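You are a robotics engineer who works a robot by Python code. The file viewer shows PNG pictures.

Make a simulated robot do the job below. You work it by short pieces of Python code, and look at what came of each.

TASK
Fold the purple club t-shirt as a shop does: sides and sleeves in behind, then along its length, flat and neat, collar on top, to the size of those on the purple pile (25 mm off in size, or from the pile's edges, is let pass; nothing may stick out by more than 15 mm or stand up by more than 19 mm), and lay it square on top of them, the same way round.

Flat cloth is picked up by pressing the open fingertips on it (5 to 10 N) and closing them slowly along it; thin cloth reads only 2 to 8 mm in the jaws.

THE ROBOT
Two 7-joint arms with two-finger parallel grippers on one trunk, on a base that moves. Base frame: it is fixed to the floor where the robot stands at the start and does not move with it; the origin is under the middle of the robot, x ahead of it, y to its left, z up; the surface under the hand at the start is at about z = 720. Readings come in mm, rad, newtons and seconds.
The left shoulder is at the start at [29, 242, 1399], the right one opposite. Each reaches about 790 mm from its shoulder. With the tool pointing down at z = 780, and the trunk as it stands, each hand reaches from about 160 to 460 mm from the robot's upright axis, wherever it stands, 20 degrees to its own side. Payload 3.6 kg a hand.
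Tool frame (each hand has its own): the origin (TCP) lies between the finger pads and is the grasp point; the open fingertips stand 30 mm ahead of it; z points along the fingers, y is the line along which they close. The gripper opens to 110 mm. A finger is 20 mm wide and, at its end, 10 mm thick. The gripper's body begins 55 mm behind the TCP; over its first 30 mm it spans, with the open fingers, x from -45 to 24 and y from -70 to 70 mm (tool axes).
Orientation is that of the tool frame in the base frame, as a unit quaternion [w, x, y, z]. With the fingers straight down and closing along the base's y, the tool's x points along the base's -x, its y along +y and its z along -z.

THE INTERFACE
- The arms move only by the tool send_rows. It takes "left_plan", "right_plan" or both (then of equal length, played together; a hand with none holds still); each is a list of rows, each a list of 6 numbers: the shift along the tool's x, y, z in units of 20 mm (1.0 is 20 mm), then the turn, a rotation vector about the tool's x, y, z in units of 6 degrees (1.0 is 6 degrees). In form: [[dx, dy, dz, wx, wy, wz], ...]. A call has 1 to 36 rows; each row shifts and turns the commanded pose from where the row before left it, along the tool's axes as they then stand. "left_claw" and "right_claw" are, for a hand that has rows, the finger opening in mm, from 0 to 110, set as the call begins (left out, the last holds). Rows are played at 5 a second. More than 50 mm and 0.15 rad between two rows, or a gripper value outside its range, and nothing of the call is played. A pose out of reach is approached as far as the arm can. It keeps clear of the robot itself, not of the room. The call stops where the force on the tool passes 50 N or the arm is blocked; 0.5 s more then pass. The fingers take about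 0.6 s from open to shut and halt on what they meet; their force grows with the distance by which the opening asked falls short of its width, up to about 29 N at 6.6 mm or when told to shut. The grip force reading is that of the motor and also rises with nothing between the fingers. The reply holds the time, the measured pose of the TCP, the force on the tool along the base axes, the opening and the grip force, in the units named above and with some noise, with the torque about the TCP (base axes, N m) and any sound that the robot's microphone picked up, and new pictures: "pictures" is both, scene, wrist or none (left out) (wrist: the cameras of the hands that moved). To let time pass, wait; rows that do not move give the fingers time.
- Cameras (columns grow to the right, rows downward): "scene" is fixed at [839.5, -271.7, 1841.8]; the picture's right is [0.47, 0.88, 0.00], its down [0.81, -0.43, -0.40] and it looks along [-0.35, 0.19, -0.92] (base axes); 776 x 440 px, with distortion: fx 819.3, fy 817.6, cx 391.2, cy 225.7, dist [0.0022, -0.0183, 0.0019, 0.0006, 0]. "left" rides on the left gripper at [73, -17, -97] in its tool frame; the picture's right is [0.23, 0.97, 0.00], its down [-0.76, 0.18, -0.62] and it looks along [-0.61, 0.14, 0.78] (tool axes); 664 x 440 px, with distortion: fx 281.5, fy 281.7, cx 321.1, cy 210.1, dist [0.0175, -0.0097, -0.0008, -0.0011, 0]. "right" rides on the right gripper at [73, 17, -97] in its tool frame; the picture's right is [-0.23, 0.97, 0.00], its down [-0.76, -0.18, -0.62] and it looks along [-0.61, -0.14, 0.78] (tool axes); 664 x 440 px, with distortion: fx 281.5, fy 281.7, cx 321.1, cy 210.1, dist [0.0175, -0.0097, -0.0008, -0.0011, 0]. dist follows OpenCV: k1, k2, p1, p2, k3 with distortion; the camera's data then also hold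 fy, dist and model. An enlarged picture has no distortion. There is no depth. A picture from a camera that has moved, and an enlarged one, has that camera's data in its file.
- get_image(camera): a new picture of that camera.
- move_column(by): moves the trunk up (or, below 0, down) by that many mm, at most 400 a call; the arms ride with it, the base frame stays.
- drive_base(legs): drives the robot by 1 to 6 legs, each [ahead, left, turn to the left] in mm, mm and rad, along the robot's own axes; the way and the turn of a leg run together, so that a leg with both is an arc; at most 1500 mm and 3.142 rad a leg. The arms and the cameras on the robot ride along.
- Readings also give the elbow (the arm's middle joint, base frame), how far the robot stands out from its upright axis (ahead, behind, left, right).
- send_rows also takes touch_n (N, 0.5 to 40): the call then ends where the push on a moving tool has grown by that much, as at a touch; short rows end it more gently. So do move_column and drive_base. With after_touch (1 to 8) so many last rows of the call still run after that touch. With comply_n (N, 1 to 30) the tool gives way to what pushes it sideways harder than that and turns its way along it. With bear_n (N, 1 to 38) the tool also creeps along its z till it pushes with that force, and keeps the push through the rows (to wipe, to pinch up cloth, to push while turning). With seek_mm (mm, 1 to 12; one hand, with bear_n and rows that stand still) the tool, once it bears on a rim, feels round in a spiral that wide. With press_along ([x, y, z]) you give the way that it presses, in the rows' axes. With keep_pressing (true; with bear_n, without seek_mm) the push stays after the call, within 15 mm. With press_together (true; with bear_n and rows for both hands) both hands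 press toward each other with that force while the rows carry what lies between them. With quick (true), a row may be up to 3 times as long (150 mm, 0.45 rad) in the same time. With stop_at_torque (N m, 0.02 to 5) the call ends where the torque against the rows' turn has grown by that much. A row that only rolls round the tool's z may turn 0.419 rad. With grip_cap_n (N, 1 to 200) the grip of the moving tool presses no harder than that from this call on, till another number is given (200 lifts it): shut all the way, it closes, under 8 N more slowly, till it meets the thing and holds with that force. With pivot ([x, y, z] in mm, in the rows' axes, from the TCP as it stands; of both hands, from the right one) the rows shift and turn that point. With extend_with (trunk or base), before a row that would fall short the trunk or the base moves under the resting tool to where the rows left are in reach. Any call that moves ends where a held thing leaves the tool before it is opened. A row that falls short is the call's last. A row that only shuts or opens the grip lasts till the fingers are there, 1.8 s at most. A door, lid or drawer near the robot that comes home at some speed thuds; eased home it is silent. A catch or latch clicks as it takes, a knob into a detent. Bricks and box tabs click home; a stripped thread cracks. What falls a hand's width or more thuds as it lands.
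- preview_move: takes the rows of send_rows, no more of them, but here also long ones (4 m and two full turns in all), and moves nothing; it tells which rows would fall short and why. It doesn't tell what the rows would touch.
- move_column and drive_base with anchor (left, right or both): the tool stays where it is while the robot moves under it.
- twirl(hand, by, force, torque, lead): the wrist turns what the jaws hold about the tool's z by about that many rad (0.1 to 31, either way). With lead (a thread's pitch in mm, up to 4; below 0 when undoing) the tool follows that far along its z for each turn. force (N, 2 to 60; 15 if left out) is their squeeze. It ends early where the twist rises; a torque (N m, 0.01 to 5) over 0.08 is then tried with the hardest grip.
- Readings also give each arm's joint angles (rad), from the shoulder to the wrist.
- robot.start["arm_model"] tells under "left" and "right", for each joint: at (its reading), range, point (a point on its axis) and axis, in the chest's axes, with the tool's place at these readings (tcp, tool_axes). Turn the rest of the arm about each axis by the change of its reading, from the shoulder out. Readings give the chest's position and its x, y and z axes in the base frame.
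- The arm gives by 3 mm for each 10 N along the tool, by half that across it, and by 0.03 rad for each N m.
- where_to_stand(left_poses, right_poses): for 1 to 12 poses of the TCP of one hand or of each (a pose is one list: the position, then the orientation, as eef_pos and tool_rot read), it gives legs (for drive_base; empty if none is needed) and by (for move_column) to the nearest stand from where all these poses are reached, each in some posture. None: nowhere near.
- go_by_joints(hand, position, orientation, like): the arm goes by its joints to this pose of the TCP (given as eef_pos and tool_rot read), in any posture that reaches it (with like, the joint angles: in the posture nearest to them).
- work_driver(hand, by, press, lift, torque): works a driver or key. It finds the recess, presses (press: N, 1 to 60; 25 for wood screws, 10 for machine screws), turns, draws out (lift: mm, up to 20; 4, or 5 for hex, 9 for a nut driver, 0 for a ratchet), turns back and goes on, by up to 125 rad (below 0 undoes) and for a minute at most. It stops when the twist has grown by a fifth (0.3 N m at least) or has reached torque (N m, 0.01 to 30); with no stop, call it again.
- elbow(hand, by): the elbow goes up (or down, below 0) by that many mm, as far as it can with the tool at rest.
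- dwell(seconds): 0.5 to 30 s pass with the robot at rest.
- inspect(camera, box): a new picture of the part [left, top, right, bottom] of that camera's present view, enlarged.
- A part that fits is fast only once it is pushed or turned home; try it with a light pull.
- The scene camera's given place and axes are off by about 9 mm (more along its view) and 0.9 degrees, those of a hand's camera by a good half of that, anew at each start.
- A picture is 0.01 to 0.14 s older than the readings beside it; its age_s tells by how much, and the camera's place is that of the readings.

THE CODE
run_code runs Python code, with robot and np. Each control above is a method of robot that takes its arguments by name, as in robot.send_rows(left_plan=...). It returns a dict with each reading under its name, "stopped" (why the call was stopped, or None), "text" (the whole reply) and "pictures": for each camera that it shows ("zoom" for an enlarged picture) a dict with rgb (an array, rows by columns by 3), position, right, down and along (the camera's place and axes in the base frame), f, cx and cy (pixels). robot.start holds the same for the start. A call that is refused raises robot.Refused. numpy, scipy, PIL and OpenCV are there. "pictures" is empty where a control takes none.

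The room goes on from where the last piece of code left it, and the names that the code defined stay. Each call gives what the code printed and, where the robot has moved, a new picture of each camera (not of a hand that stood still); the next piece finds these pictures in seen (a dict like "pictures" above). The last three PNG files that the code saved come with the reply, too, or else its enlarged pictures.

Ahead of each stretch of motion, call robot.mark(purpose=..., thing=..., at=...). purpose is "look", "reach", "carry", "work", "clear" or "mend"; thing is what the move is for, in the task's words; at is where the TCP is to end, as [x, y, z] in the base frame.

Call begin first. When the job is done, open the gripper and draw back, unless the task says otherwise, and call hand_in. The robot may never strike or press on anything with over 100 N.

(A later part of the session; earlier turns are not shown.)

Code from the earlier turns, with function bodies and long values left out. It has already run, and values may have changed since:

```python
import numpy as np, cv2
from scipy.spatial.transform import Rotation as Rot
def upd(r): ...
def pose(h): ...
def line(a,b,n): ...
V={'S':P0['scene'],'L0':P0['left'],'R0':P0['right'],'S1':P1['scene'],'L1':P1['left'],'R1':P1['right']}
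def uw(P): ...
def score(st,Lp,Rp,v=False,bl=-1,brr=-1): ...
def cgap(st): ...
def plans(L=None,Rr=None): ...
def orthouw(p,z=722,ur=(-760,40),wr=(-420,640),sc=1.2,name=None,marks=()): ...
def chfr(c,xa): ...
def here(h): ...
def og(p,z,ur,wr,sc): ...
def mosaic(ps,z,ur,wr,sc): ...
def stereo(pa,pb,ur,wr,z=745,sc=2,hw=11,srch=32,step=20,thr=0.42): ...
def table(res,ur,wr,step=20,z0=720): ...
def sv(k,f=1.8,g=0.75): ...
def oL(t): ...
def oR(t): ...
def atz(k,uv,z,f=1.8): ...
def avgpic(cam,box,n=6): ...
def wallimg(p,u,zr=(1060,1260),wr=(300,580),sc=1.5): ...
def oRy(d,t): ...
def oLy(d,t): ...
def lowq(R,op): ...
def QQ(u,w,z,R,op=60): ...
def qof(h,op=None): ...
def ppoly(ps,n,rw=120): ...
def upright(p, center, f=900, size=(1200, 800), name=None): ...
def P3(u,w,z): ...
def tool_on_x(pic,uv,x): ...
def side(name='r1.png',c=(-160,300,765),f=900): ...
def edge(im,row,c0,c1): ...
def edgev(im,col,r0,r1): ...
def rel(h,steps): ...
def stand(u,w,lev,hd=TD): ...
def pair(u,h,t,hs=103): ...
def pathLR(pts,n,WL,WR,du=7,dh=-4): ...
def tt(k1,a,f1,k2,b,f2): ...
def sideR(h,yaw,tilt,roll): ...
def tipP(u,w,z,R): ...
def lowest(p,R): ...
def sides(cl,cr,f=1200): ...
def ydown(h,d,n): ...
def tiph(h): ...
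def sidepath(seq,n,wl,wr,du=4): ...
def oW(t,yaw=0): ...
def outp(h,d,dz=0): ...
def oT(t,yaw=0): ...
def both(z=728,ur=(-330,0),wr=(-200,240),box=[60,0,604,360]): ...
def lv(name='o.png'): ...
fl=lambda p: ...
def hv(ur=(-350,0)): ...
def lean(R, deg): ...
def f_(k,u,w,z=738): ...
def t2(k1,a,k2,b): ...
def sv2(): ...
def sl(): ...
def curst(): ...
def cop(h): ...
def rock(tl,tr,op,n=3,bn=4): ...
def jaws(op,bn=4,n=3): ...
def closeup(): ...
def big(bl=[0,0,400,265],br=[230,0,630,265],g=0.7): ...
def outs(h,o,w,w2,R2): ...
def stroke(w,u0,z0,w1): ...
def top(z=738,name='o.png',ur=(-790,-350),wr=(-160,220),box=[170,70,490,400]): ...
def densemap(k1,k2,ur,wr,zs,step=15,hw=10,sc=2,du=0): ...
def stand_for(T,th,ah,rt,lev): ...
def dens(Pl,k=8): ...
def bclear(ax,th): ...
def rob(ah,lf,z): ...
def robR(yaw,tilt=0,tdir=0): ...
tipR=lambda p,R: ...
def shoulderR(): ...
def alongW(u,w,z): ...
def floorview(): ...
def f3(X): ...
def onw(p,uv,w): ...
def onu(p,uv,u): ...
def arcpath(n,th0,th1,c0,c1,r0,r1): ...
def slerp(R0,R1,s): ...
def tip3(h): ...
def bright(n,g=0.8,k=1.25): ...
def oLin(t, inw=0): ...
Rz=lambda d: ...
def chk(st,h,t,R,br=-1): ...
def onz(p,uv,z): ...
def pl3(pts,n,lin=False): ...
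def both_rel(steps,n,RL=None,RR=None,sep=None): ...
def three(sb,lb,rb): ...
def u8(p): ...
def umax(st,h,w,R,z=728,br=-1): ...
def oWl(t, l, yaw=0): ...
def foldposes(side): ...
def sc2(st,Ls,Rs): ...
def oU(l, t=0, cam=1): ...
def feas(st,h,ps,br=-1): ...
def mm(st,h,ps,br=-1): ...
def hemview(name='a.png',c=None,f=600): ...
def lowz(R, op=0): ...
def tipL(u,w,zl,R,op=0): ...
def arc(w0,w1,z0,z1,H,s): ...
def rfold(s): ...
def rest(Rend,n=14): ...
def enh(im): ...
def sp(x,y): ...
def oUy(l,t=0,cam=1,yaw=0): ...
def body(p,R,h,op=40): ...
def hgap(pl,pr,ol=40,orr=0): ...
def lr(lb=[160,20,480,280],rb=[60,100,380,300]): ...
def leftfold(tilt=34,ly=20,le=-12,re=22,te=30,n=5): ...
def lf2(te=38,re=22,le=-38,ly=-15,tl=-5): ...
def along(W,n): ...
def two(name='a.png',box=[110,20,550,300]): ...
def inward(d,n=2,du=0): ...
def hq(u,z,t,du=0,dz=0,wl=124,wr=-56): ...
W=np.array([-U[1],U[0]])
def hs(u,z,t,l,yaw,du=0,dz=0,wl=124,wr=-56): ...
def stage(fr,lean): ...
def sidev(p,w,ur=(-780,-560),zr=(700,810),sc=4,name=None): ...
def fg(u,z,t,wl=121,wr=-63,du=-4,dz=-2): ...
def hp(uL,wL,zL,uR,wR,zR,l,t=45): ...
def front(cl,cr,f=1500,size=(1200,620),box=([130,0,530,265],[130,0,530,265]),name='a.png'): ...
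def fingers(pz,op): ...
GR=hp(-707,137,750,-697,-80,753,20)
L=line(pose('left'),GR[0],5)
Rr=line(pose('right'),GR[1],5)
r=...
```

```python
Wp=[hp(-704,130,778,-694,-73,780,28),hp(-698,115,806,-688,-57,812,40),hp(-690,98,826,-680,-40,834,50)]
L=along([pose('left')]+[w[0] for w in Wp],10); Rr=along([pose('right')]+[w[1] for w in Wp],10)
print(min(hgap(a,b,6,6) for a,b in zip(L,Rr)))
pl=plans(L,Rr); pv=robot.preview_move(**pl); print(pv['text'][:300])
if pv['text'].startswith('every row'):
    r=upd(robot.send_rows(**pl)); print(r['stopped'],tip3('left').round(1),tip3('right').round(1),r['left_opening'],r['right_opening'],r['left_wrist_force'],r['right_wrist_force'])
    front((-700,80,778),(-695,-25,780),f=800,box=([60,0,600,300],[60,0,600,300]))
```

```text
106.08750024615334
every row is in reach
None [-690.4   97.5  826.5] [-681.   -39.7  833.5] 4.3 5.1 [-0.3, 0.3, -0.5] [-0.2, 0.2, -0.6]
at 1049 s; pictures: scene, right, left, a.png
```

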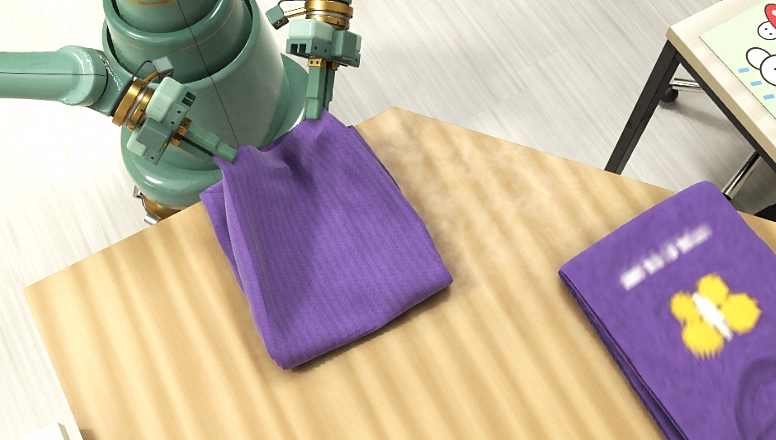

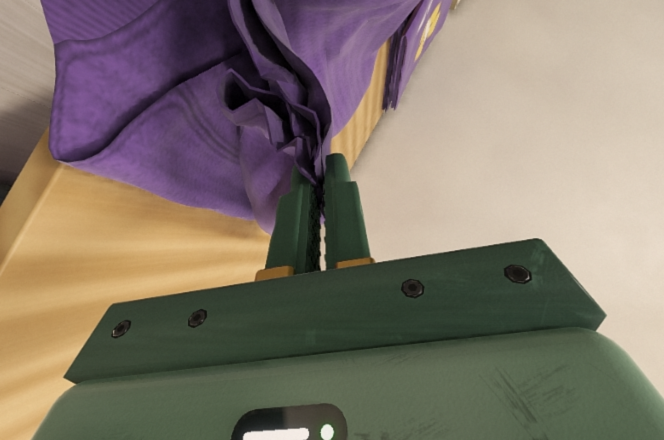

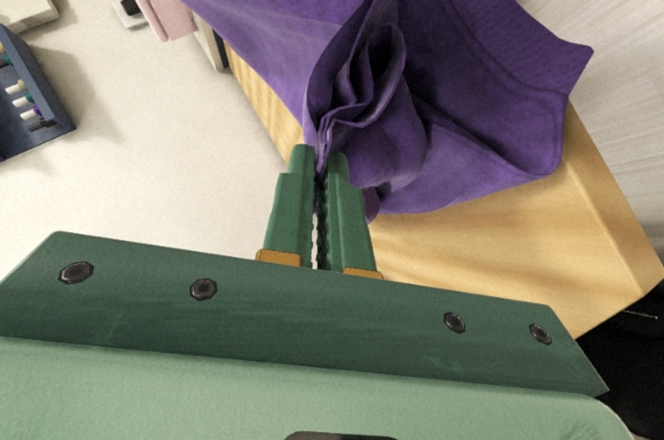

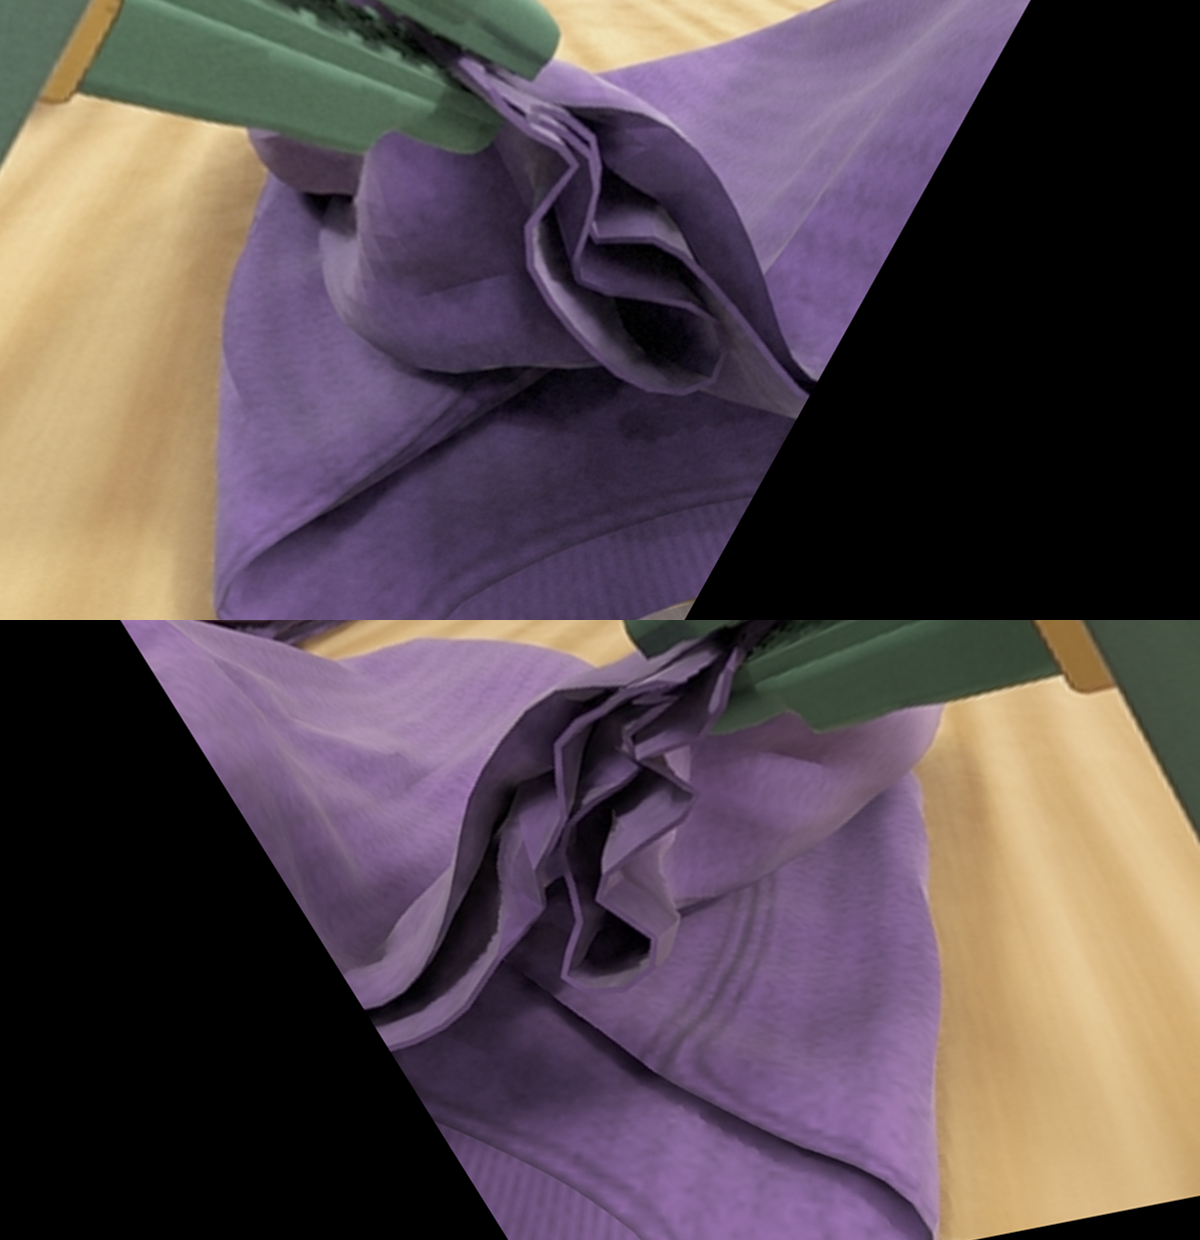

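```python
def at(k,pts,us):
    for q in pts: print(k,q,[np.r_[uw(onu(V[k],q,u)),onu(V[k],q,u)[2]].round(0).tolist() for u in us])
def atz(k,pts,zs_):
    for q in pts: print(k,q,[np.r_[uw(onz(V[k],q,z)),z].round(0).tolist() for z in zs_])
at('L',[(700,385),(530,230),(810,400),(500,110)],(-712,-700))
atz('L',[(440,372),(330,260),(370,335),(545,370),(220,610)],(733,745))
at('R',[(570,355),(660,340),(690,175),(380,410),(730,60)],(-700,-690))
atz('R',[(690,290),(800,240),(900,160),(500,350)],(733,745))
zs=u8(avgpic('scene',[130,60,530,420],3)); orthouw(zs,z=738,ur=(-790,-300),wr=(-180,240),sc=2,name='o.png')
```

```text
L (700, 385) [[-712.0, 63.0, 765.0], [-700.0, 57.0, 755.0]]
L (530, 230) [[-712.0, 95.0, 803.0], [-700.0, 93.0, 797.0]]
L (810, 400) [[-712.0, 37.0, 755.0], [-700.0, 29.0, 744.0]]
L (500, 110) [[-712.0, 99.0, 823.0], [-700.0, 97.0, 820.0]]
L (440, 372) [[-649.0, 110.0, 733.0], [-666.0, 110.0, 745.0]]
L (330, 260) [[-576.0, 137.0, 733.0], [-599.0, 135.0, 745.0]]
L (370, 335) [[-626.0, 127.0, 733.0], [-645.0, 126.0, 745.0]]
L (545, 370) [[-656.0, 82.0, 733.0], [-672.0, 86.0, 745.0]]
L (220, 610) [[-713.0, 159.0, 733.0], [-723.0, 155.0, 745.0]]
R (570, 355) [[-700.0, -20.0, 771.0], [-690.0, -17.0, 763.0]]
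R (660, 340) [[-700.0, -38.0, 778.0], [-690.0, -37.0, 771.0]]
R (690, 175) [[-700.0, -42.0, 814.0], [-690.0, -41.0, 809.0]]
R (380, 410) [[-700.0, 27.0, 746.0], [-690.0, 34.0, 736.0]]
R (730, 60) [[-700.0, -47.0, 834.0], [-690.0, -46.0, 831.0]]
R (690, 290) [[-610.0, -33.0, 733.0], [-629.0, -35.0, 745.0]]
R (800, 240) [[-568.0, -66.0, 733.0], [-590.0, -65.0, 745.0]]
R (900, 160) [[-487.0, -103.0, 733.0], [-516.0, -100.0, 745.0]]
R (500, 350) [[-655.0, 15.0, 733.0], [-669.0, 8.0, 745.0]]
at 1049 s; pictures: o.png
```

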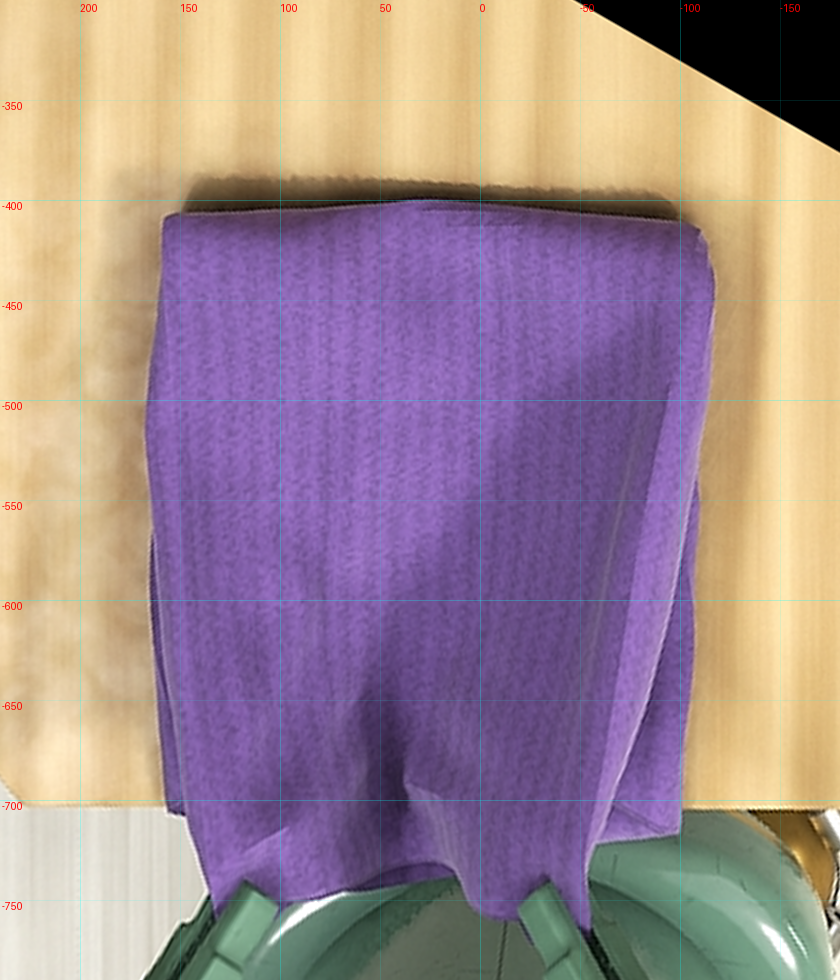

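```python
Wp=[hp(-691,112,828,-675,-12,832,54),hp(-692,120,828,-676,0,816,56),hp(-692,120,828,-680,-2,796,58),hp(-691,108,828,-686,-26,782,60)]
L=along([pose('left')]+[w[0] for w in Wp],12); Rr=along([pose('right')]+[w[1] for w in Wp],12)
print(min(hgap(a,b,6,6) for a,b in zip(L,Rr)))
pl=plans(L,Rr); pv=robot.preview_move(**pl); print(pv['text'][:300])
if pv['text'].startswith('every row'):
    r=upd(robot.send_rows(**pl)); print(r['stopped'],tip3('left').round(1),tip3('right').round(1),r['left_opening'],r['right_opening'],r['left_wrist_force'],r['right_wrist_force'])
    front((-700,85,778),(-695,-10,755),f=800,box=([60,0,600,300],[60,0,600,300]))
```

```text
91.47621199365427
every row is in reach
None [-689.9  108.2  828. ] [-685.3  -26.1  781.9] 4.3 5.1 [-0.1, 0.5, -0.5] [-0.6, 0.6, -0.3]
at 1052 s; pictures: scene, right, left, a.png
```

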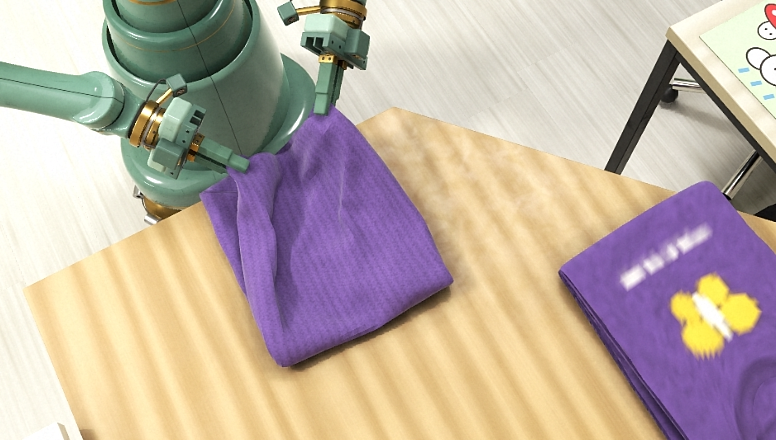

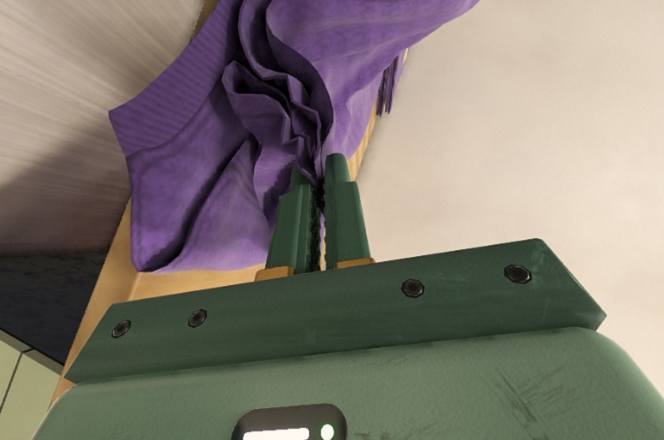

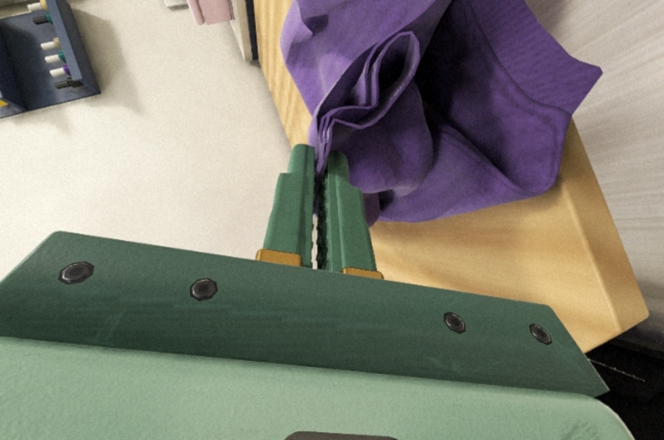

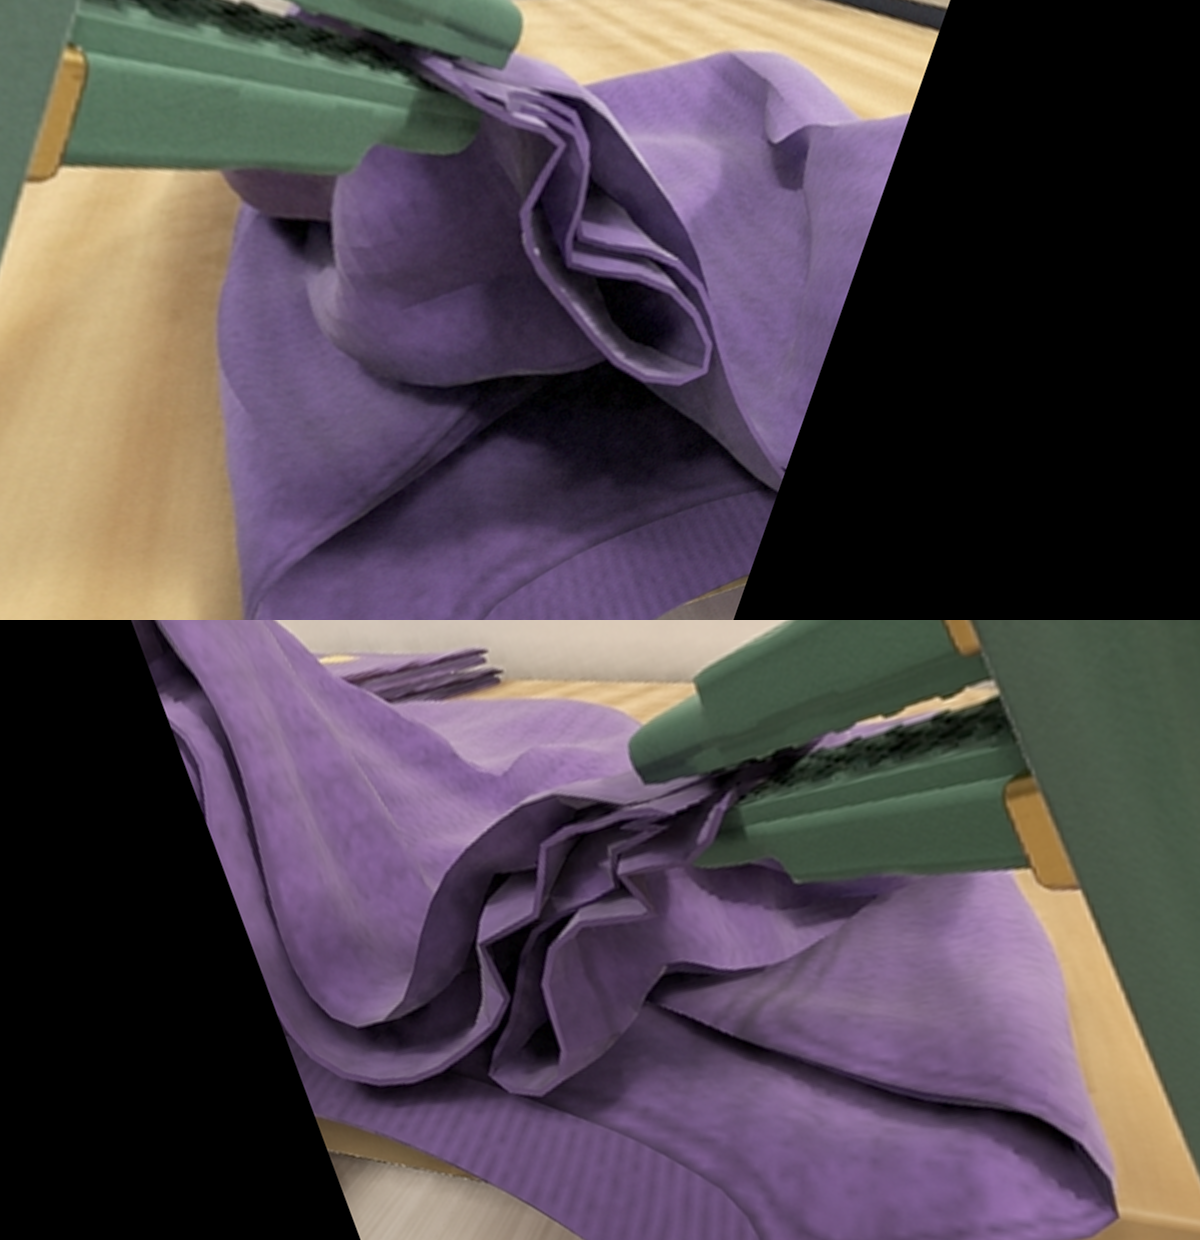

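```python
Wp=[hp(-690,104,828,-688,-34,768,61),hp(-688,92,828,-692,-54,756,63),hp(-686,76,826,-696,-76,749,64),hp(-685,62,820,-697,-80,748,65)]
L=along([pose('left')]+[w[0] for w in Wp],12); Rr=along([pose('right')]+[w[1] for w in Wp],12)
print(min(hgap(a,b,6,6) for a,b in zip(L,Rr)),lowest(*Rr[-1]))
pl=plans(L,Rr); pv=robot.preview_move(**pl); print(pv['text'][:300])
if pv['text'].startswith('every row'):
    r=upd(robot.send_rows(**pl)); print(r['stopped'],tip3('left').round(1),tip3('right').round(1),r['left_opening'],r['right_opening'],r['left_wrist_force'],r['right_wrist_force'])
    front((-700,55,775),(-700,-45,745),f=800,box=([60,0,600,300],[60,0,600,300]))
```

```text
116.67312004701779 [[-774.0, -149.0, 703.0], [-795.0, -168.0, 712.0]]
every row is in reach
None [-685.6   62.5  819.7] [-697.3  -79.8  747.5] 4.3 5.1 [-0.2, 0.3, -0.4] [-0.8, 1.0, -0.5]
at 1055 s; pictures: scene, right, left, a.png
```

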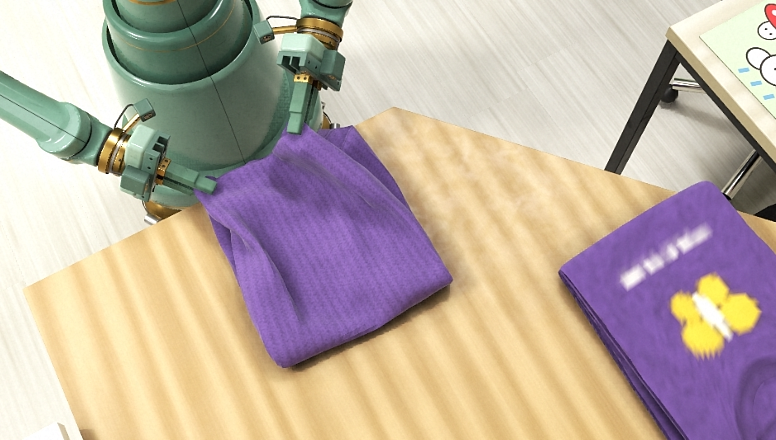

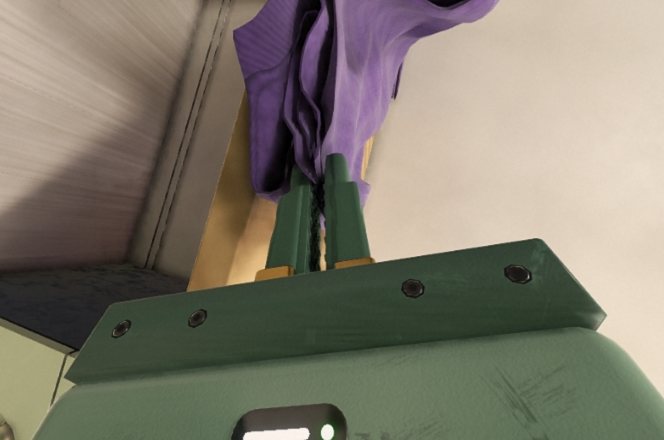

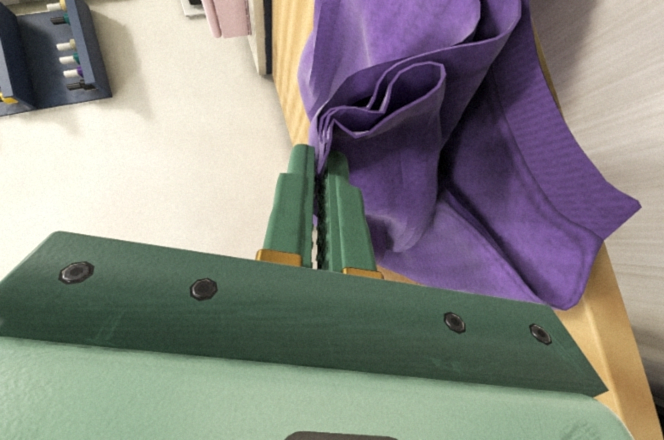

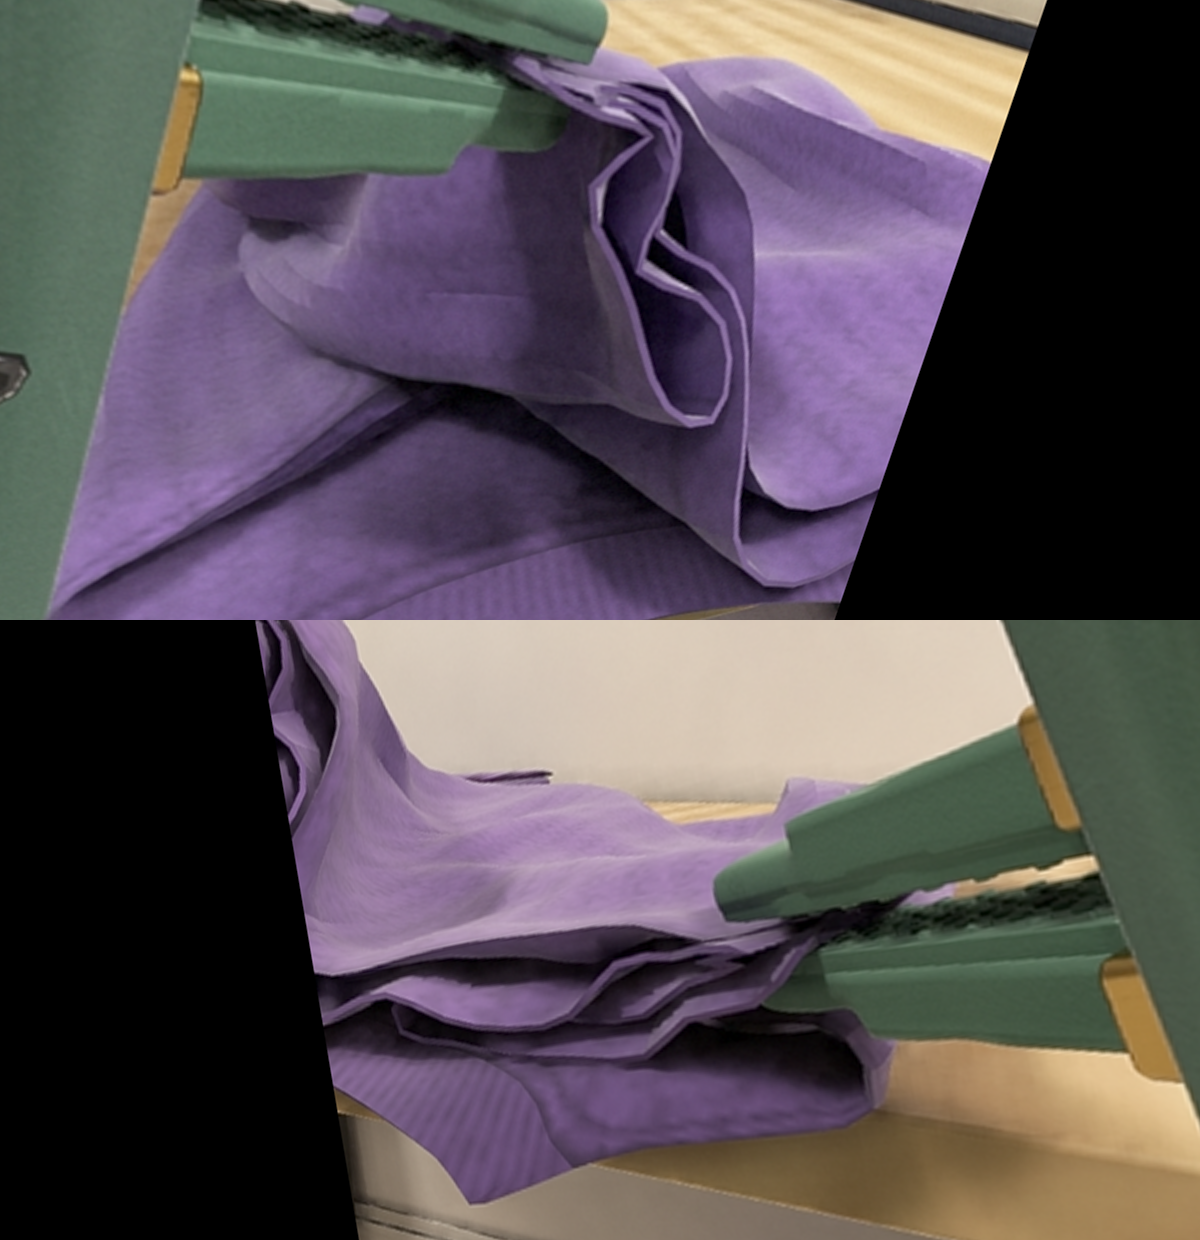

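```python
Rk=(-697,-80,748)
Wp=[hp(-688,60,800,*Rk,65),hp(-692,64,780,*Rk,65),hp(-697,84,764,*Rk,65),hp(-701,108,753,*Rk,65),hp(-704,133,746,*Rk,65)]
L=along([pose('left')]+[w[0] for w in Wp],14)
print(min(hgap(a,pose('right'),6,6) for a in L),lowest(*L[-1]))
pl=plans(L); pv=robot.preview_move(**pl); print(pv['text'][:300])
if pv['text'].startswith('every row'):
    r=upd(robot.send_rows(**pl)); print(r['stopped'],tip3('left').round(1),tip3('right').round(1),r['left_opening'],r['right_opening'],r['left_wrist_force'],r['right_wrist_force'])
    front((-705,100,745),(-700,-45,745),f=900,box=([60,0,600,300],[60,0,600,300]))
    zs=u8(avgpic('scene',[130,60,530,420],3)); orthouw(zs,z=742,ur=(-790,-350),wr=(-180,240),sc=2,name='o.png')
```

```text
122.03232067603606 [[-781.0, 202.0, 701.0], [-802.0, 221.0, 710.0]]
every row is in reach
None [-703.8  132.5  745.3] [-697.   -79.7  747.9] 4.3 5.1 [-0.3, 0.1, -0.2] [-0.9, 0.8, -0.6]
at 1058 s; pictures: scene, left, a.png, o.png
```

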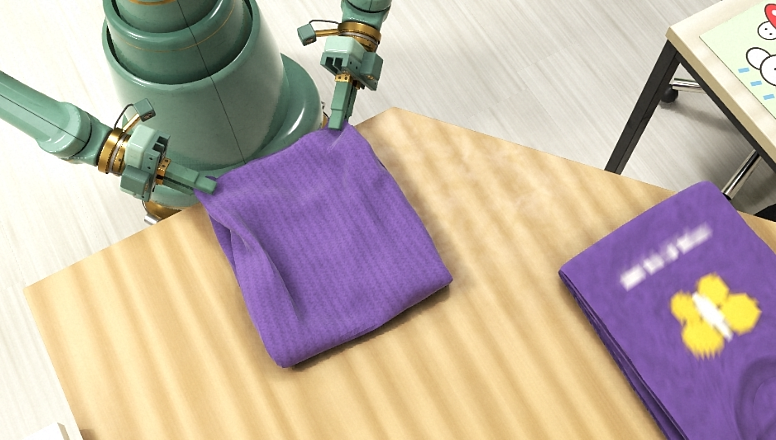

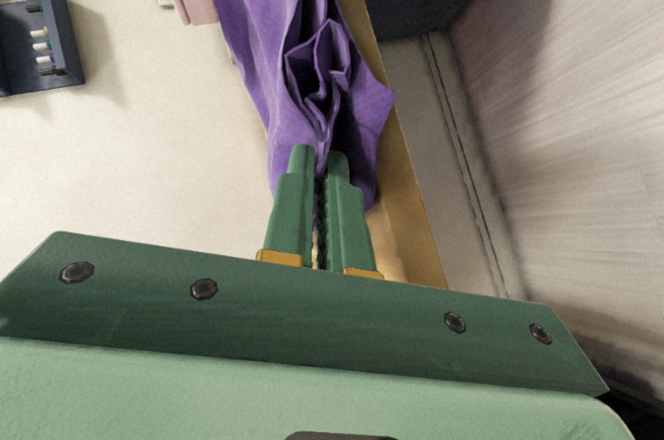

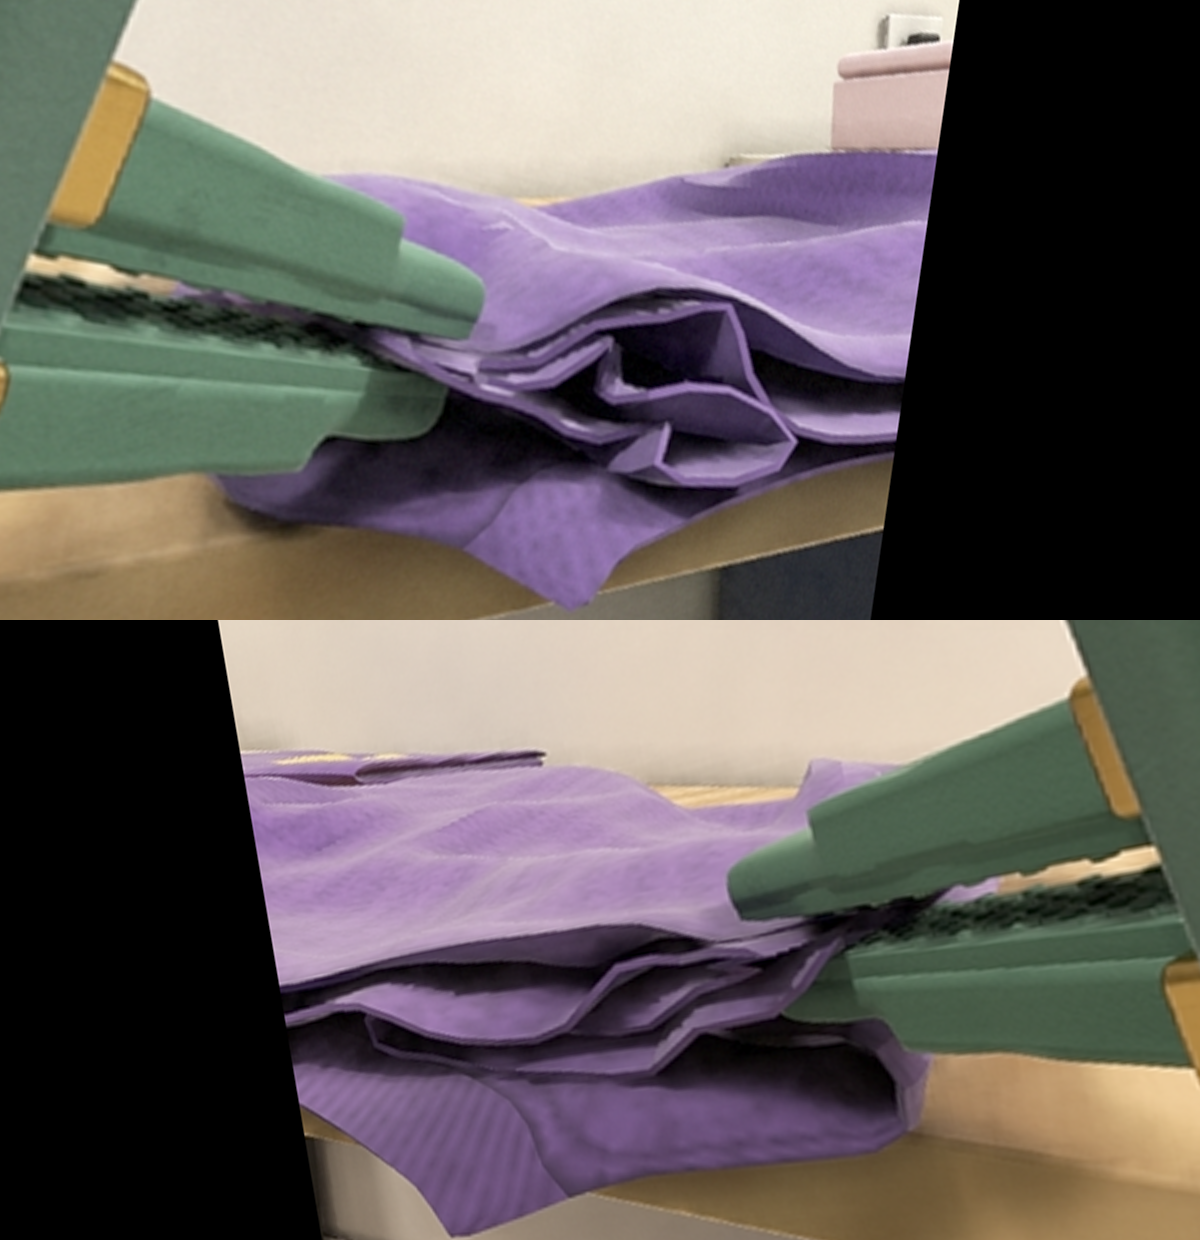

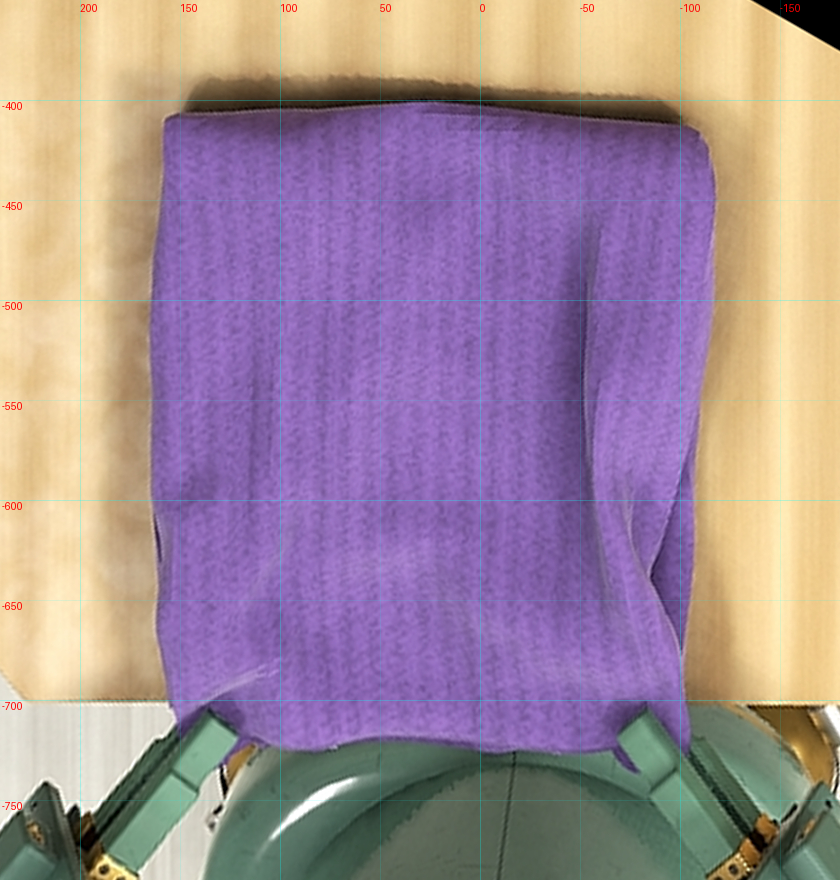

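```python
rows=[[0]*6,[0,0,-0.2,0,0,0],[0,0,-0.5,0,0,0],[0,0,-0.7,0,0,0],[0,0,-0.7,0,0,0],[0,0,-0.5,0,0,0]]
pv=robot.preview_move(left_plan=rows,right_plan=rows); print(pv['text'][:200])
robot.mark(purpose="clear",thing="hem corners of the purple club t-shirt",at=[float(x) for x in pose('left')[0]-52*pose('left')[1][:,2]])
r=upd(robot.send_rows(left_plan=rows,right_plan=rows,left_claw=20,right_claw=20)); print(r['stopped'],tip3('left').round(1),tip3('right').round(1),r['left_opening'],r['right_opening'])
front((-705,110,745),(-700,-55,745),f=1100,box=([120,0,520,240],[120,0,520,240]))
zs=u8(avgpic('scene',[130,60,530,420],3)); orthouw(zs,z=742,ur=(-790,-350),wr=(-180,240),sc=2,name='o.png')
```

```text
every row is in reach
None [-740.4  165.5  761.7] [-734.4 -113.3  763.5] 20.3 20.2
at 1060 s; pictures: scene, right, left, a.png, o.png
```

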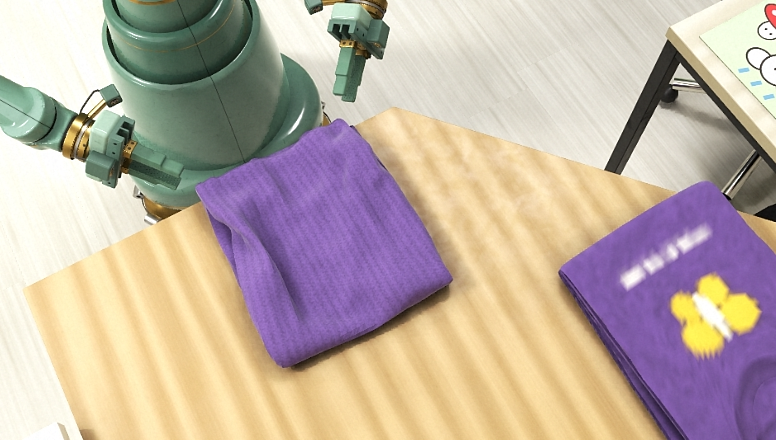

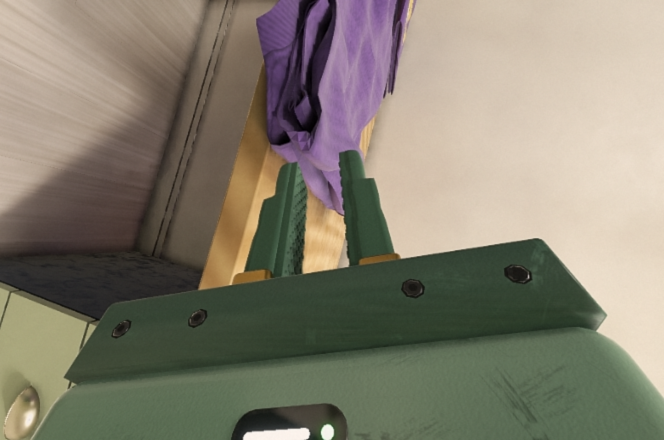

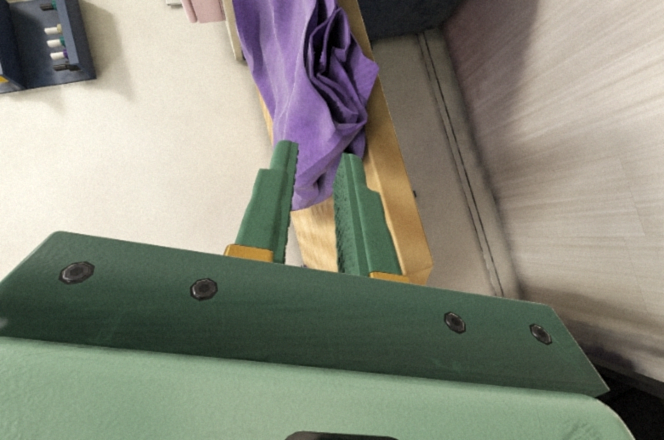

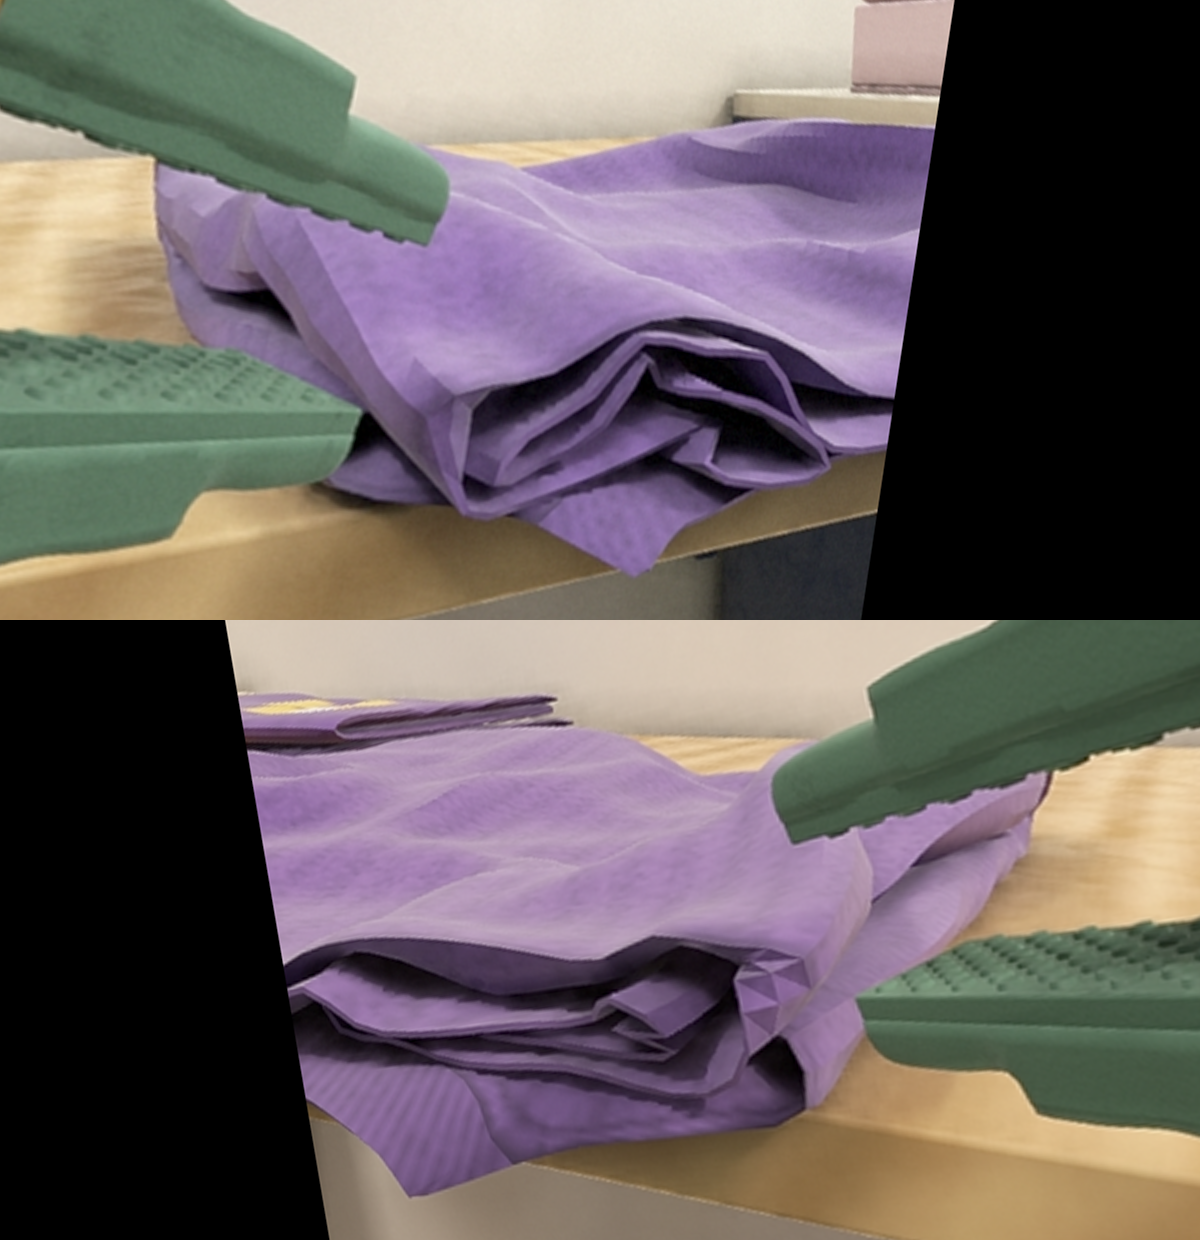

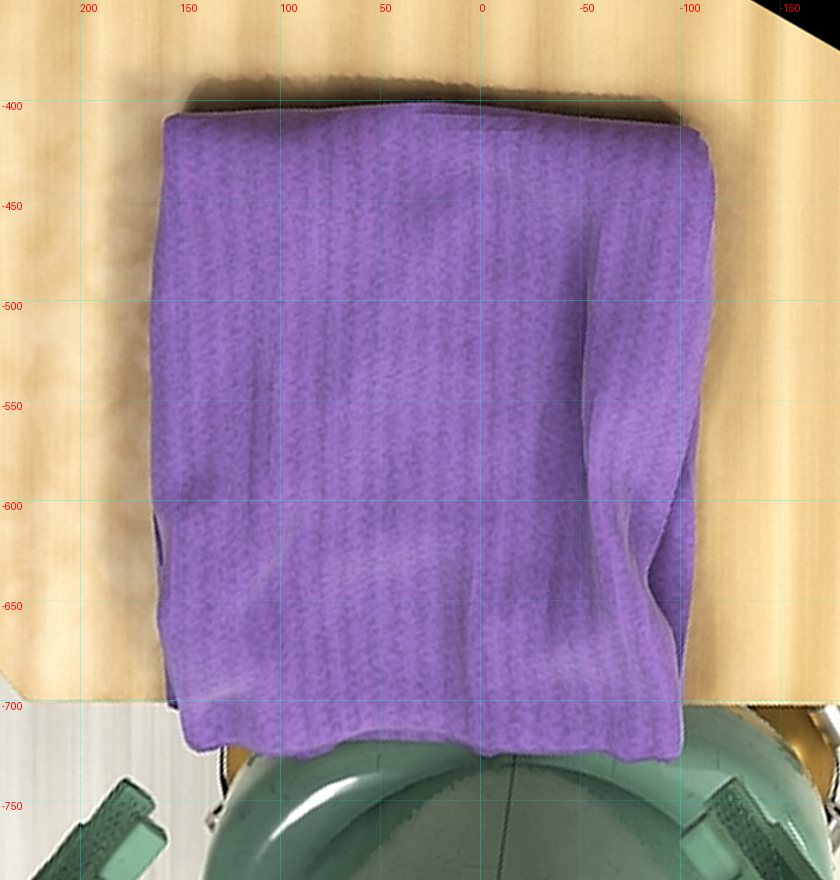

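```python
Wv=np.r_[W[:2],0]
def oF(side,t,yaw,cam_in=True):
    # flat grip: pitch t from vertical (90 = level, pointing at the wall), fingers yawed inward by yaw in the cloth's plane
    s=1 if side=='left' else -1
    R0=(oR(90) if (s==1)==cam_in else oL(90))
    R0=Rot.from_euler('z',-s*yaw,degrees=True).as_matrix()@R0
    return Rot.from_rotvec(Wv*np.radians(90-t)).as_matrix()@R0
def fp(u,z,t,wl=129,wr=-71,yaw=25,ci=True,du=-5,dz=-2): return tipP(u+du,wl,z+dz,oF('left',t,yaw,ci)),tipP(u,wr,z,oF('right',t,yaw,ci))
print(oF('left',80,25).round(2)); print(pose('left')[1].round(2))
for ci,yaw in ((True,25),(True,18),(False,0),(False,12)):
    K=dict(yaw=yaw,ci=ci)
    path=[fp(-760,740,80,**K),fp(-680,748,80,**K),fp(-660,830,60,**K),fp(-610,930,40,**K),fp(-540,1020,20,**K),fp(-500,1110,5,**K)]
    print(ci,yaw,'gap',[round(hgap(a,b,8,8)) for a,b in path[:2]],'lift',round(score(curst(),[p[0] for p in path],[p[1] for p in path]),2))
    K.update(wl=541.5,wr=341.5)
    pp=[fp(-385,1030,0,**K),fp(-290,1000,0,**K),fp(-200,940,0,**K),fp(-130,860,0,**K),fp(-78,795,0,**K)]
    for u in (-770,-800,-830):
        print('  ',u,[round(score(stand(u,441,lev),[p[0] for p in pp],[p[1] for p in pp]),2) for lev in (-400,-350,-300,-250,-200)],[round(cgap(stand(u,441,lev))) for lev in (-400,-350,-300)])
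```

```text
[[-0.38 -0.17  0.91]
 [-0.92 -0.01 -0.38]
 [ 0.07 -0.98 -0.16]]
[[-0.68 -0.01  0.73]
 [-0.67  0.42 -0.61]
 [-0.3  -0.91 -0.3 ]]
True 25 gap [125, 125] lift -9
   -770 [-9, 0.57, 0.17, -9, -9] [24, 38, 48]
   -800 [0.08, 0.04, -9, -9, -9] [43, 57, 68]
   -830 [-9, -9, -9, -9, -9] [63, 77, 87]
True 18 gap [91, 91] lift -9
   -770 [-9, 0.39, 0.13, -9, -9] [24, 38, 48]
   -800 [-9, -9, -9, -9, -9] [43, 57, 68]
   -830 [-9, -9, -9, -9, -9] [63, 77, 87]
False 0 gap [110, 110] lift -9
   -770 [-9, -9, -9, -9, -9] [24, 38, 48]
   -800 [-9, -9, -9, -9, -9] [43, 57, 68]
   -830 [-9, -9, -9, -9, -9] [63, 77, 87]
False 12 gap [147, 147] lift -9
   -770 [-9, 0.24, 0.06, -9, -9] [24, 38, 48]
   -800 [-9, -9, -9, -9, -9] [43, 57, 68]
   -830 [-9, -9, -9, -9, -9] [63, 77, 87]
at 1060 s; pictures: none, as the robot has not moved
```

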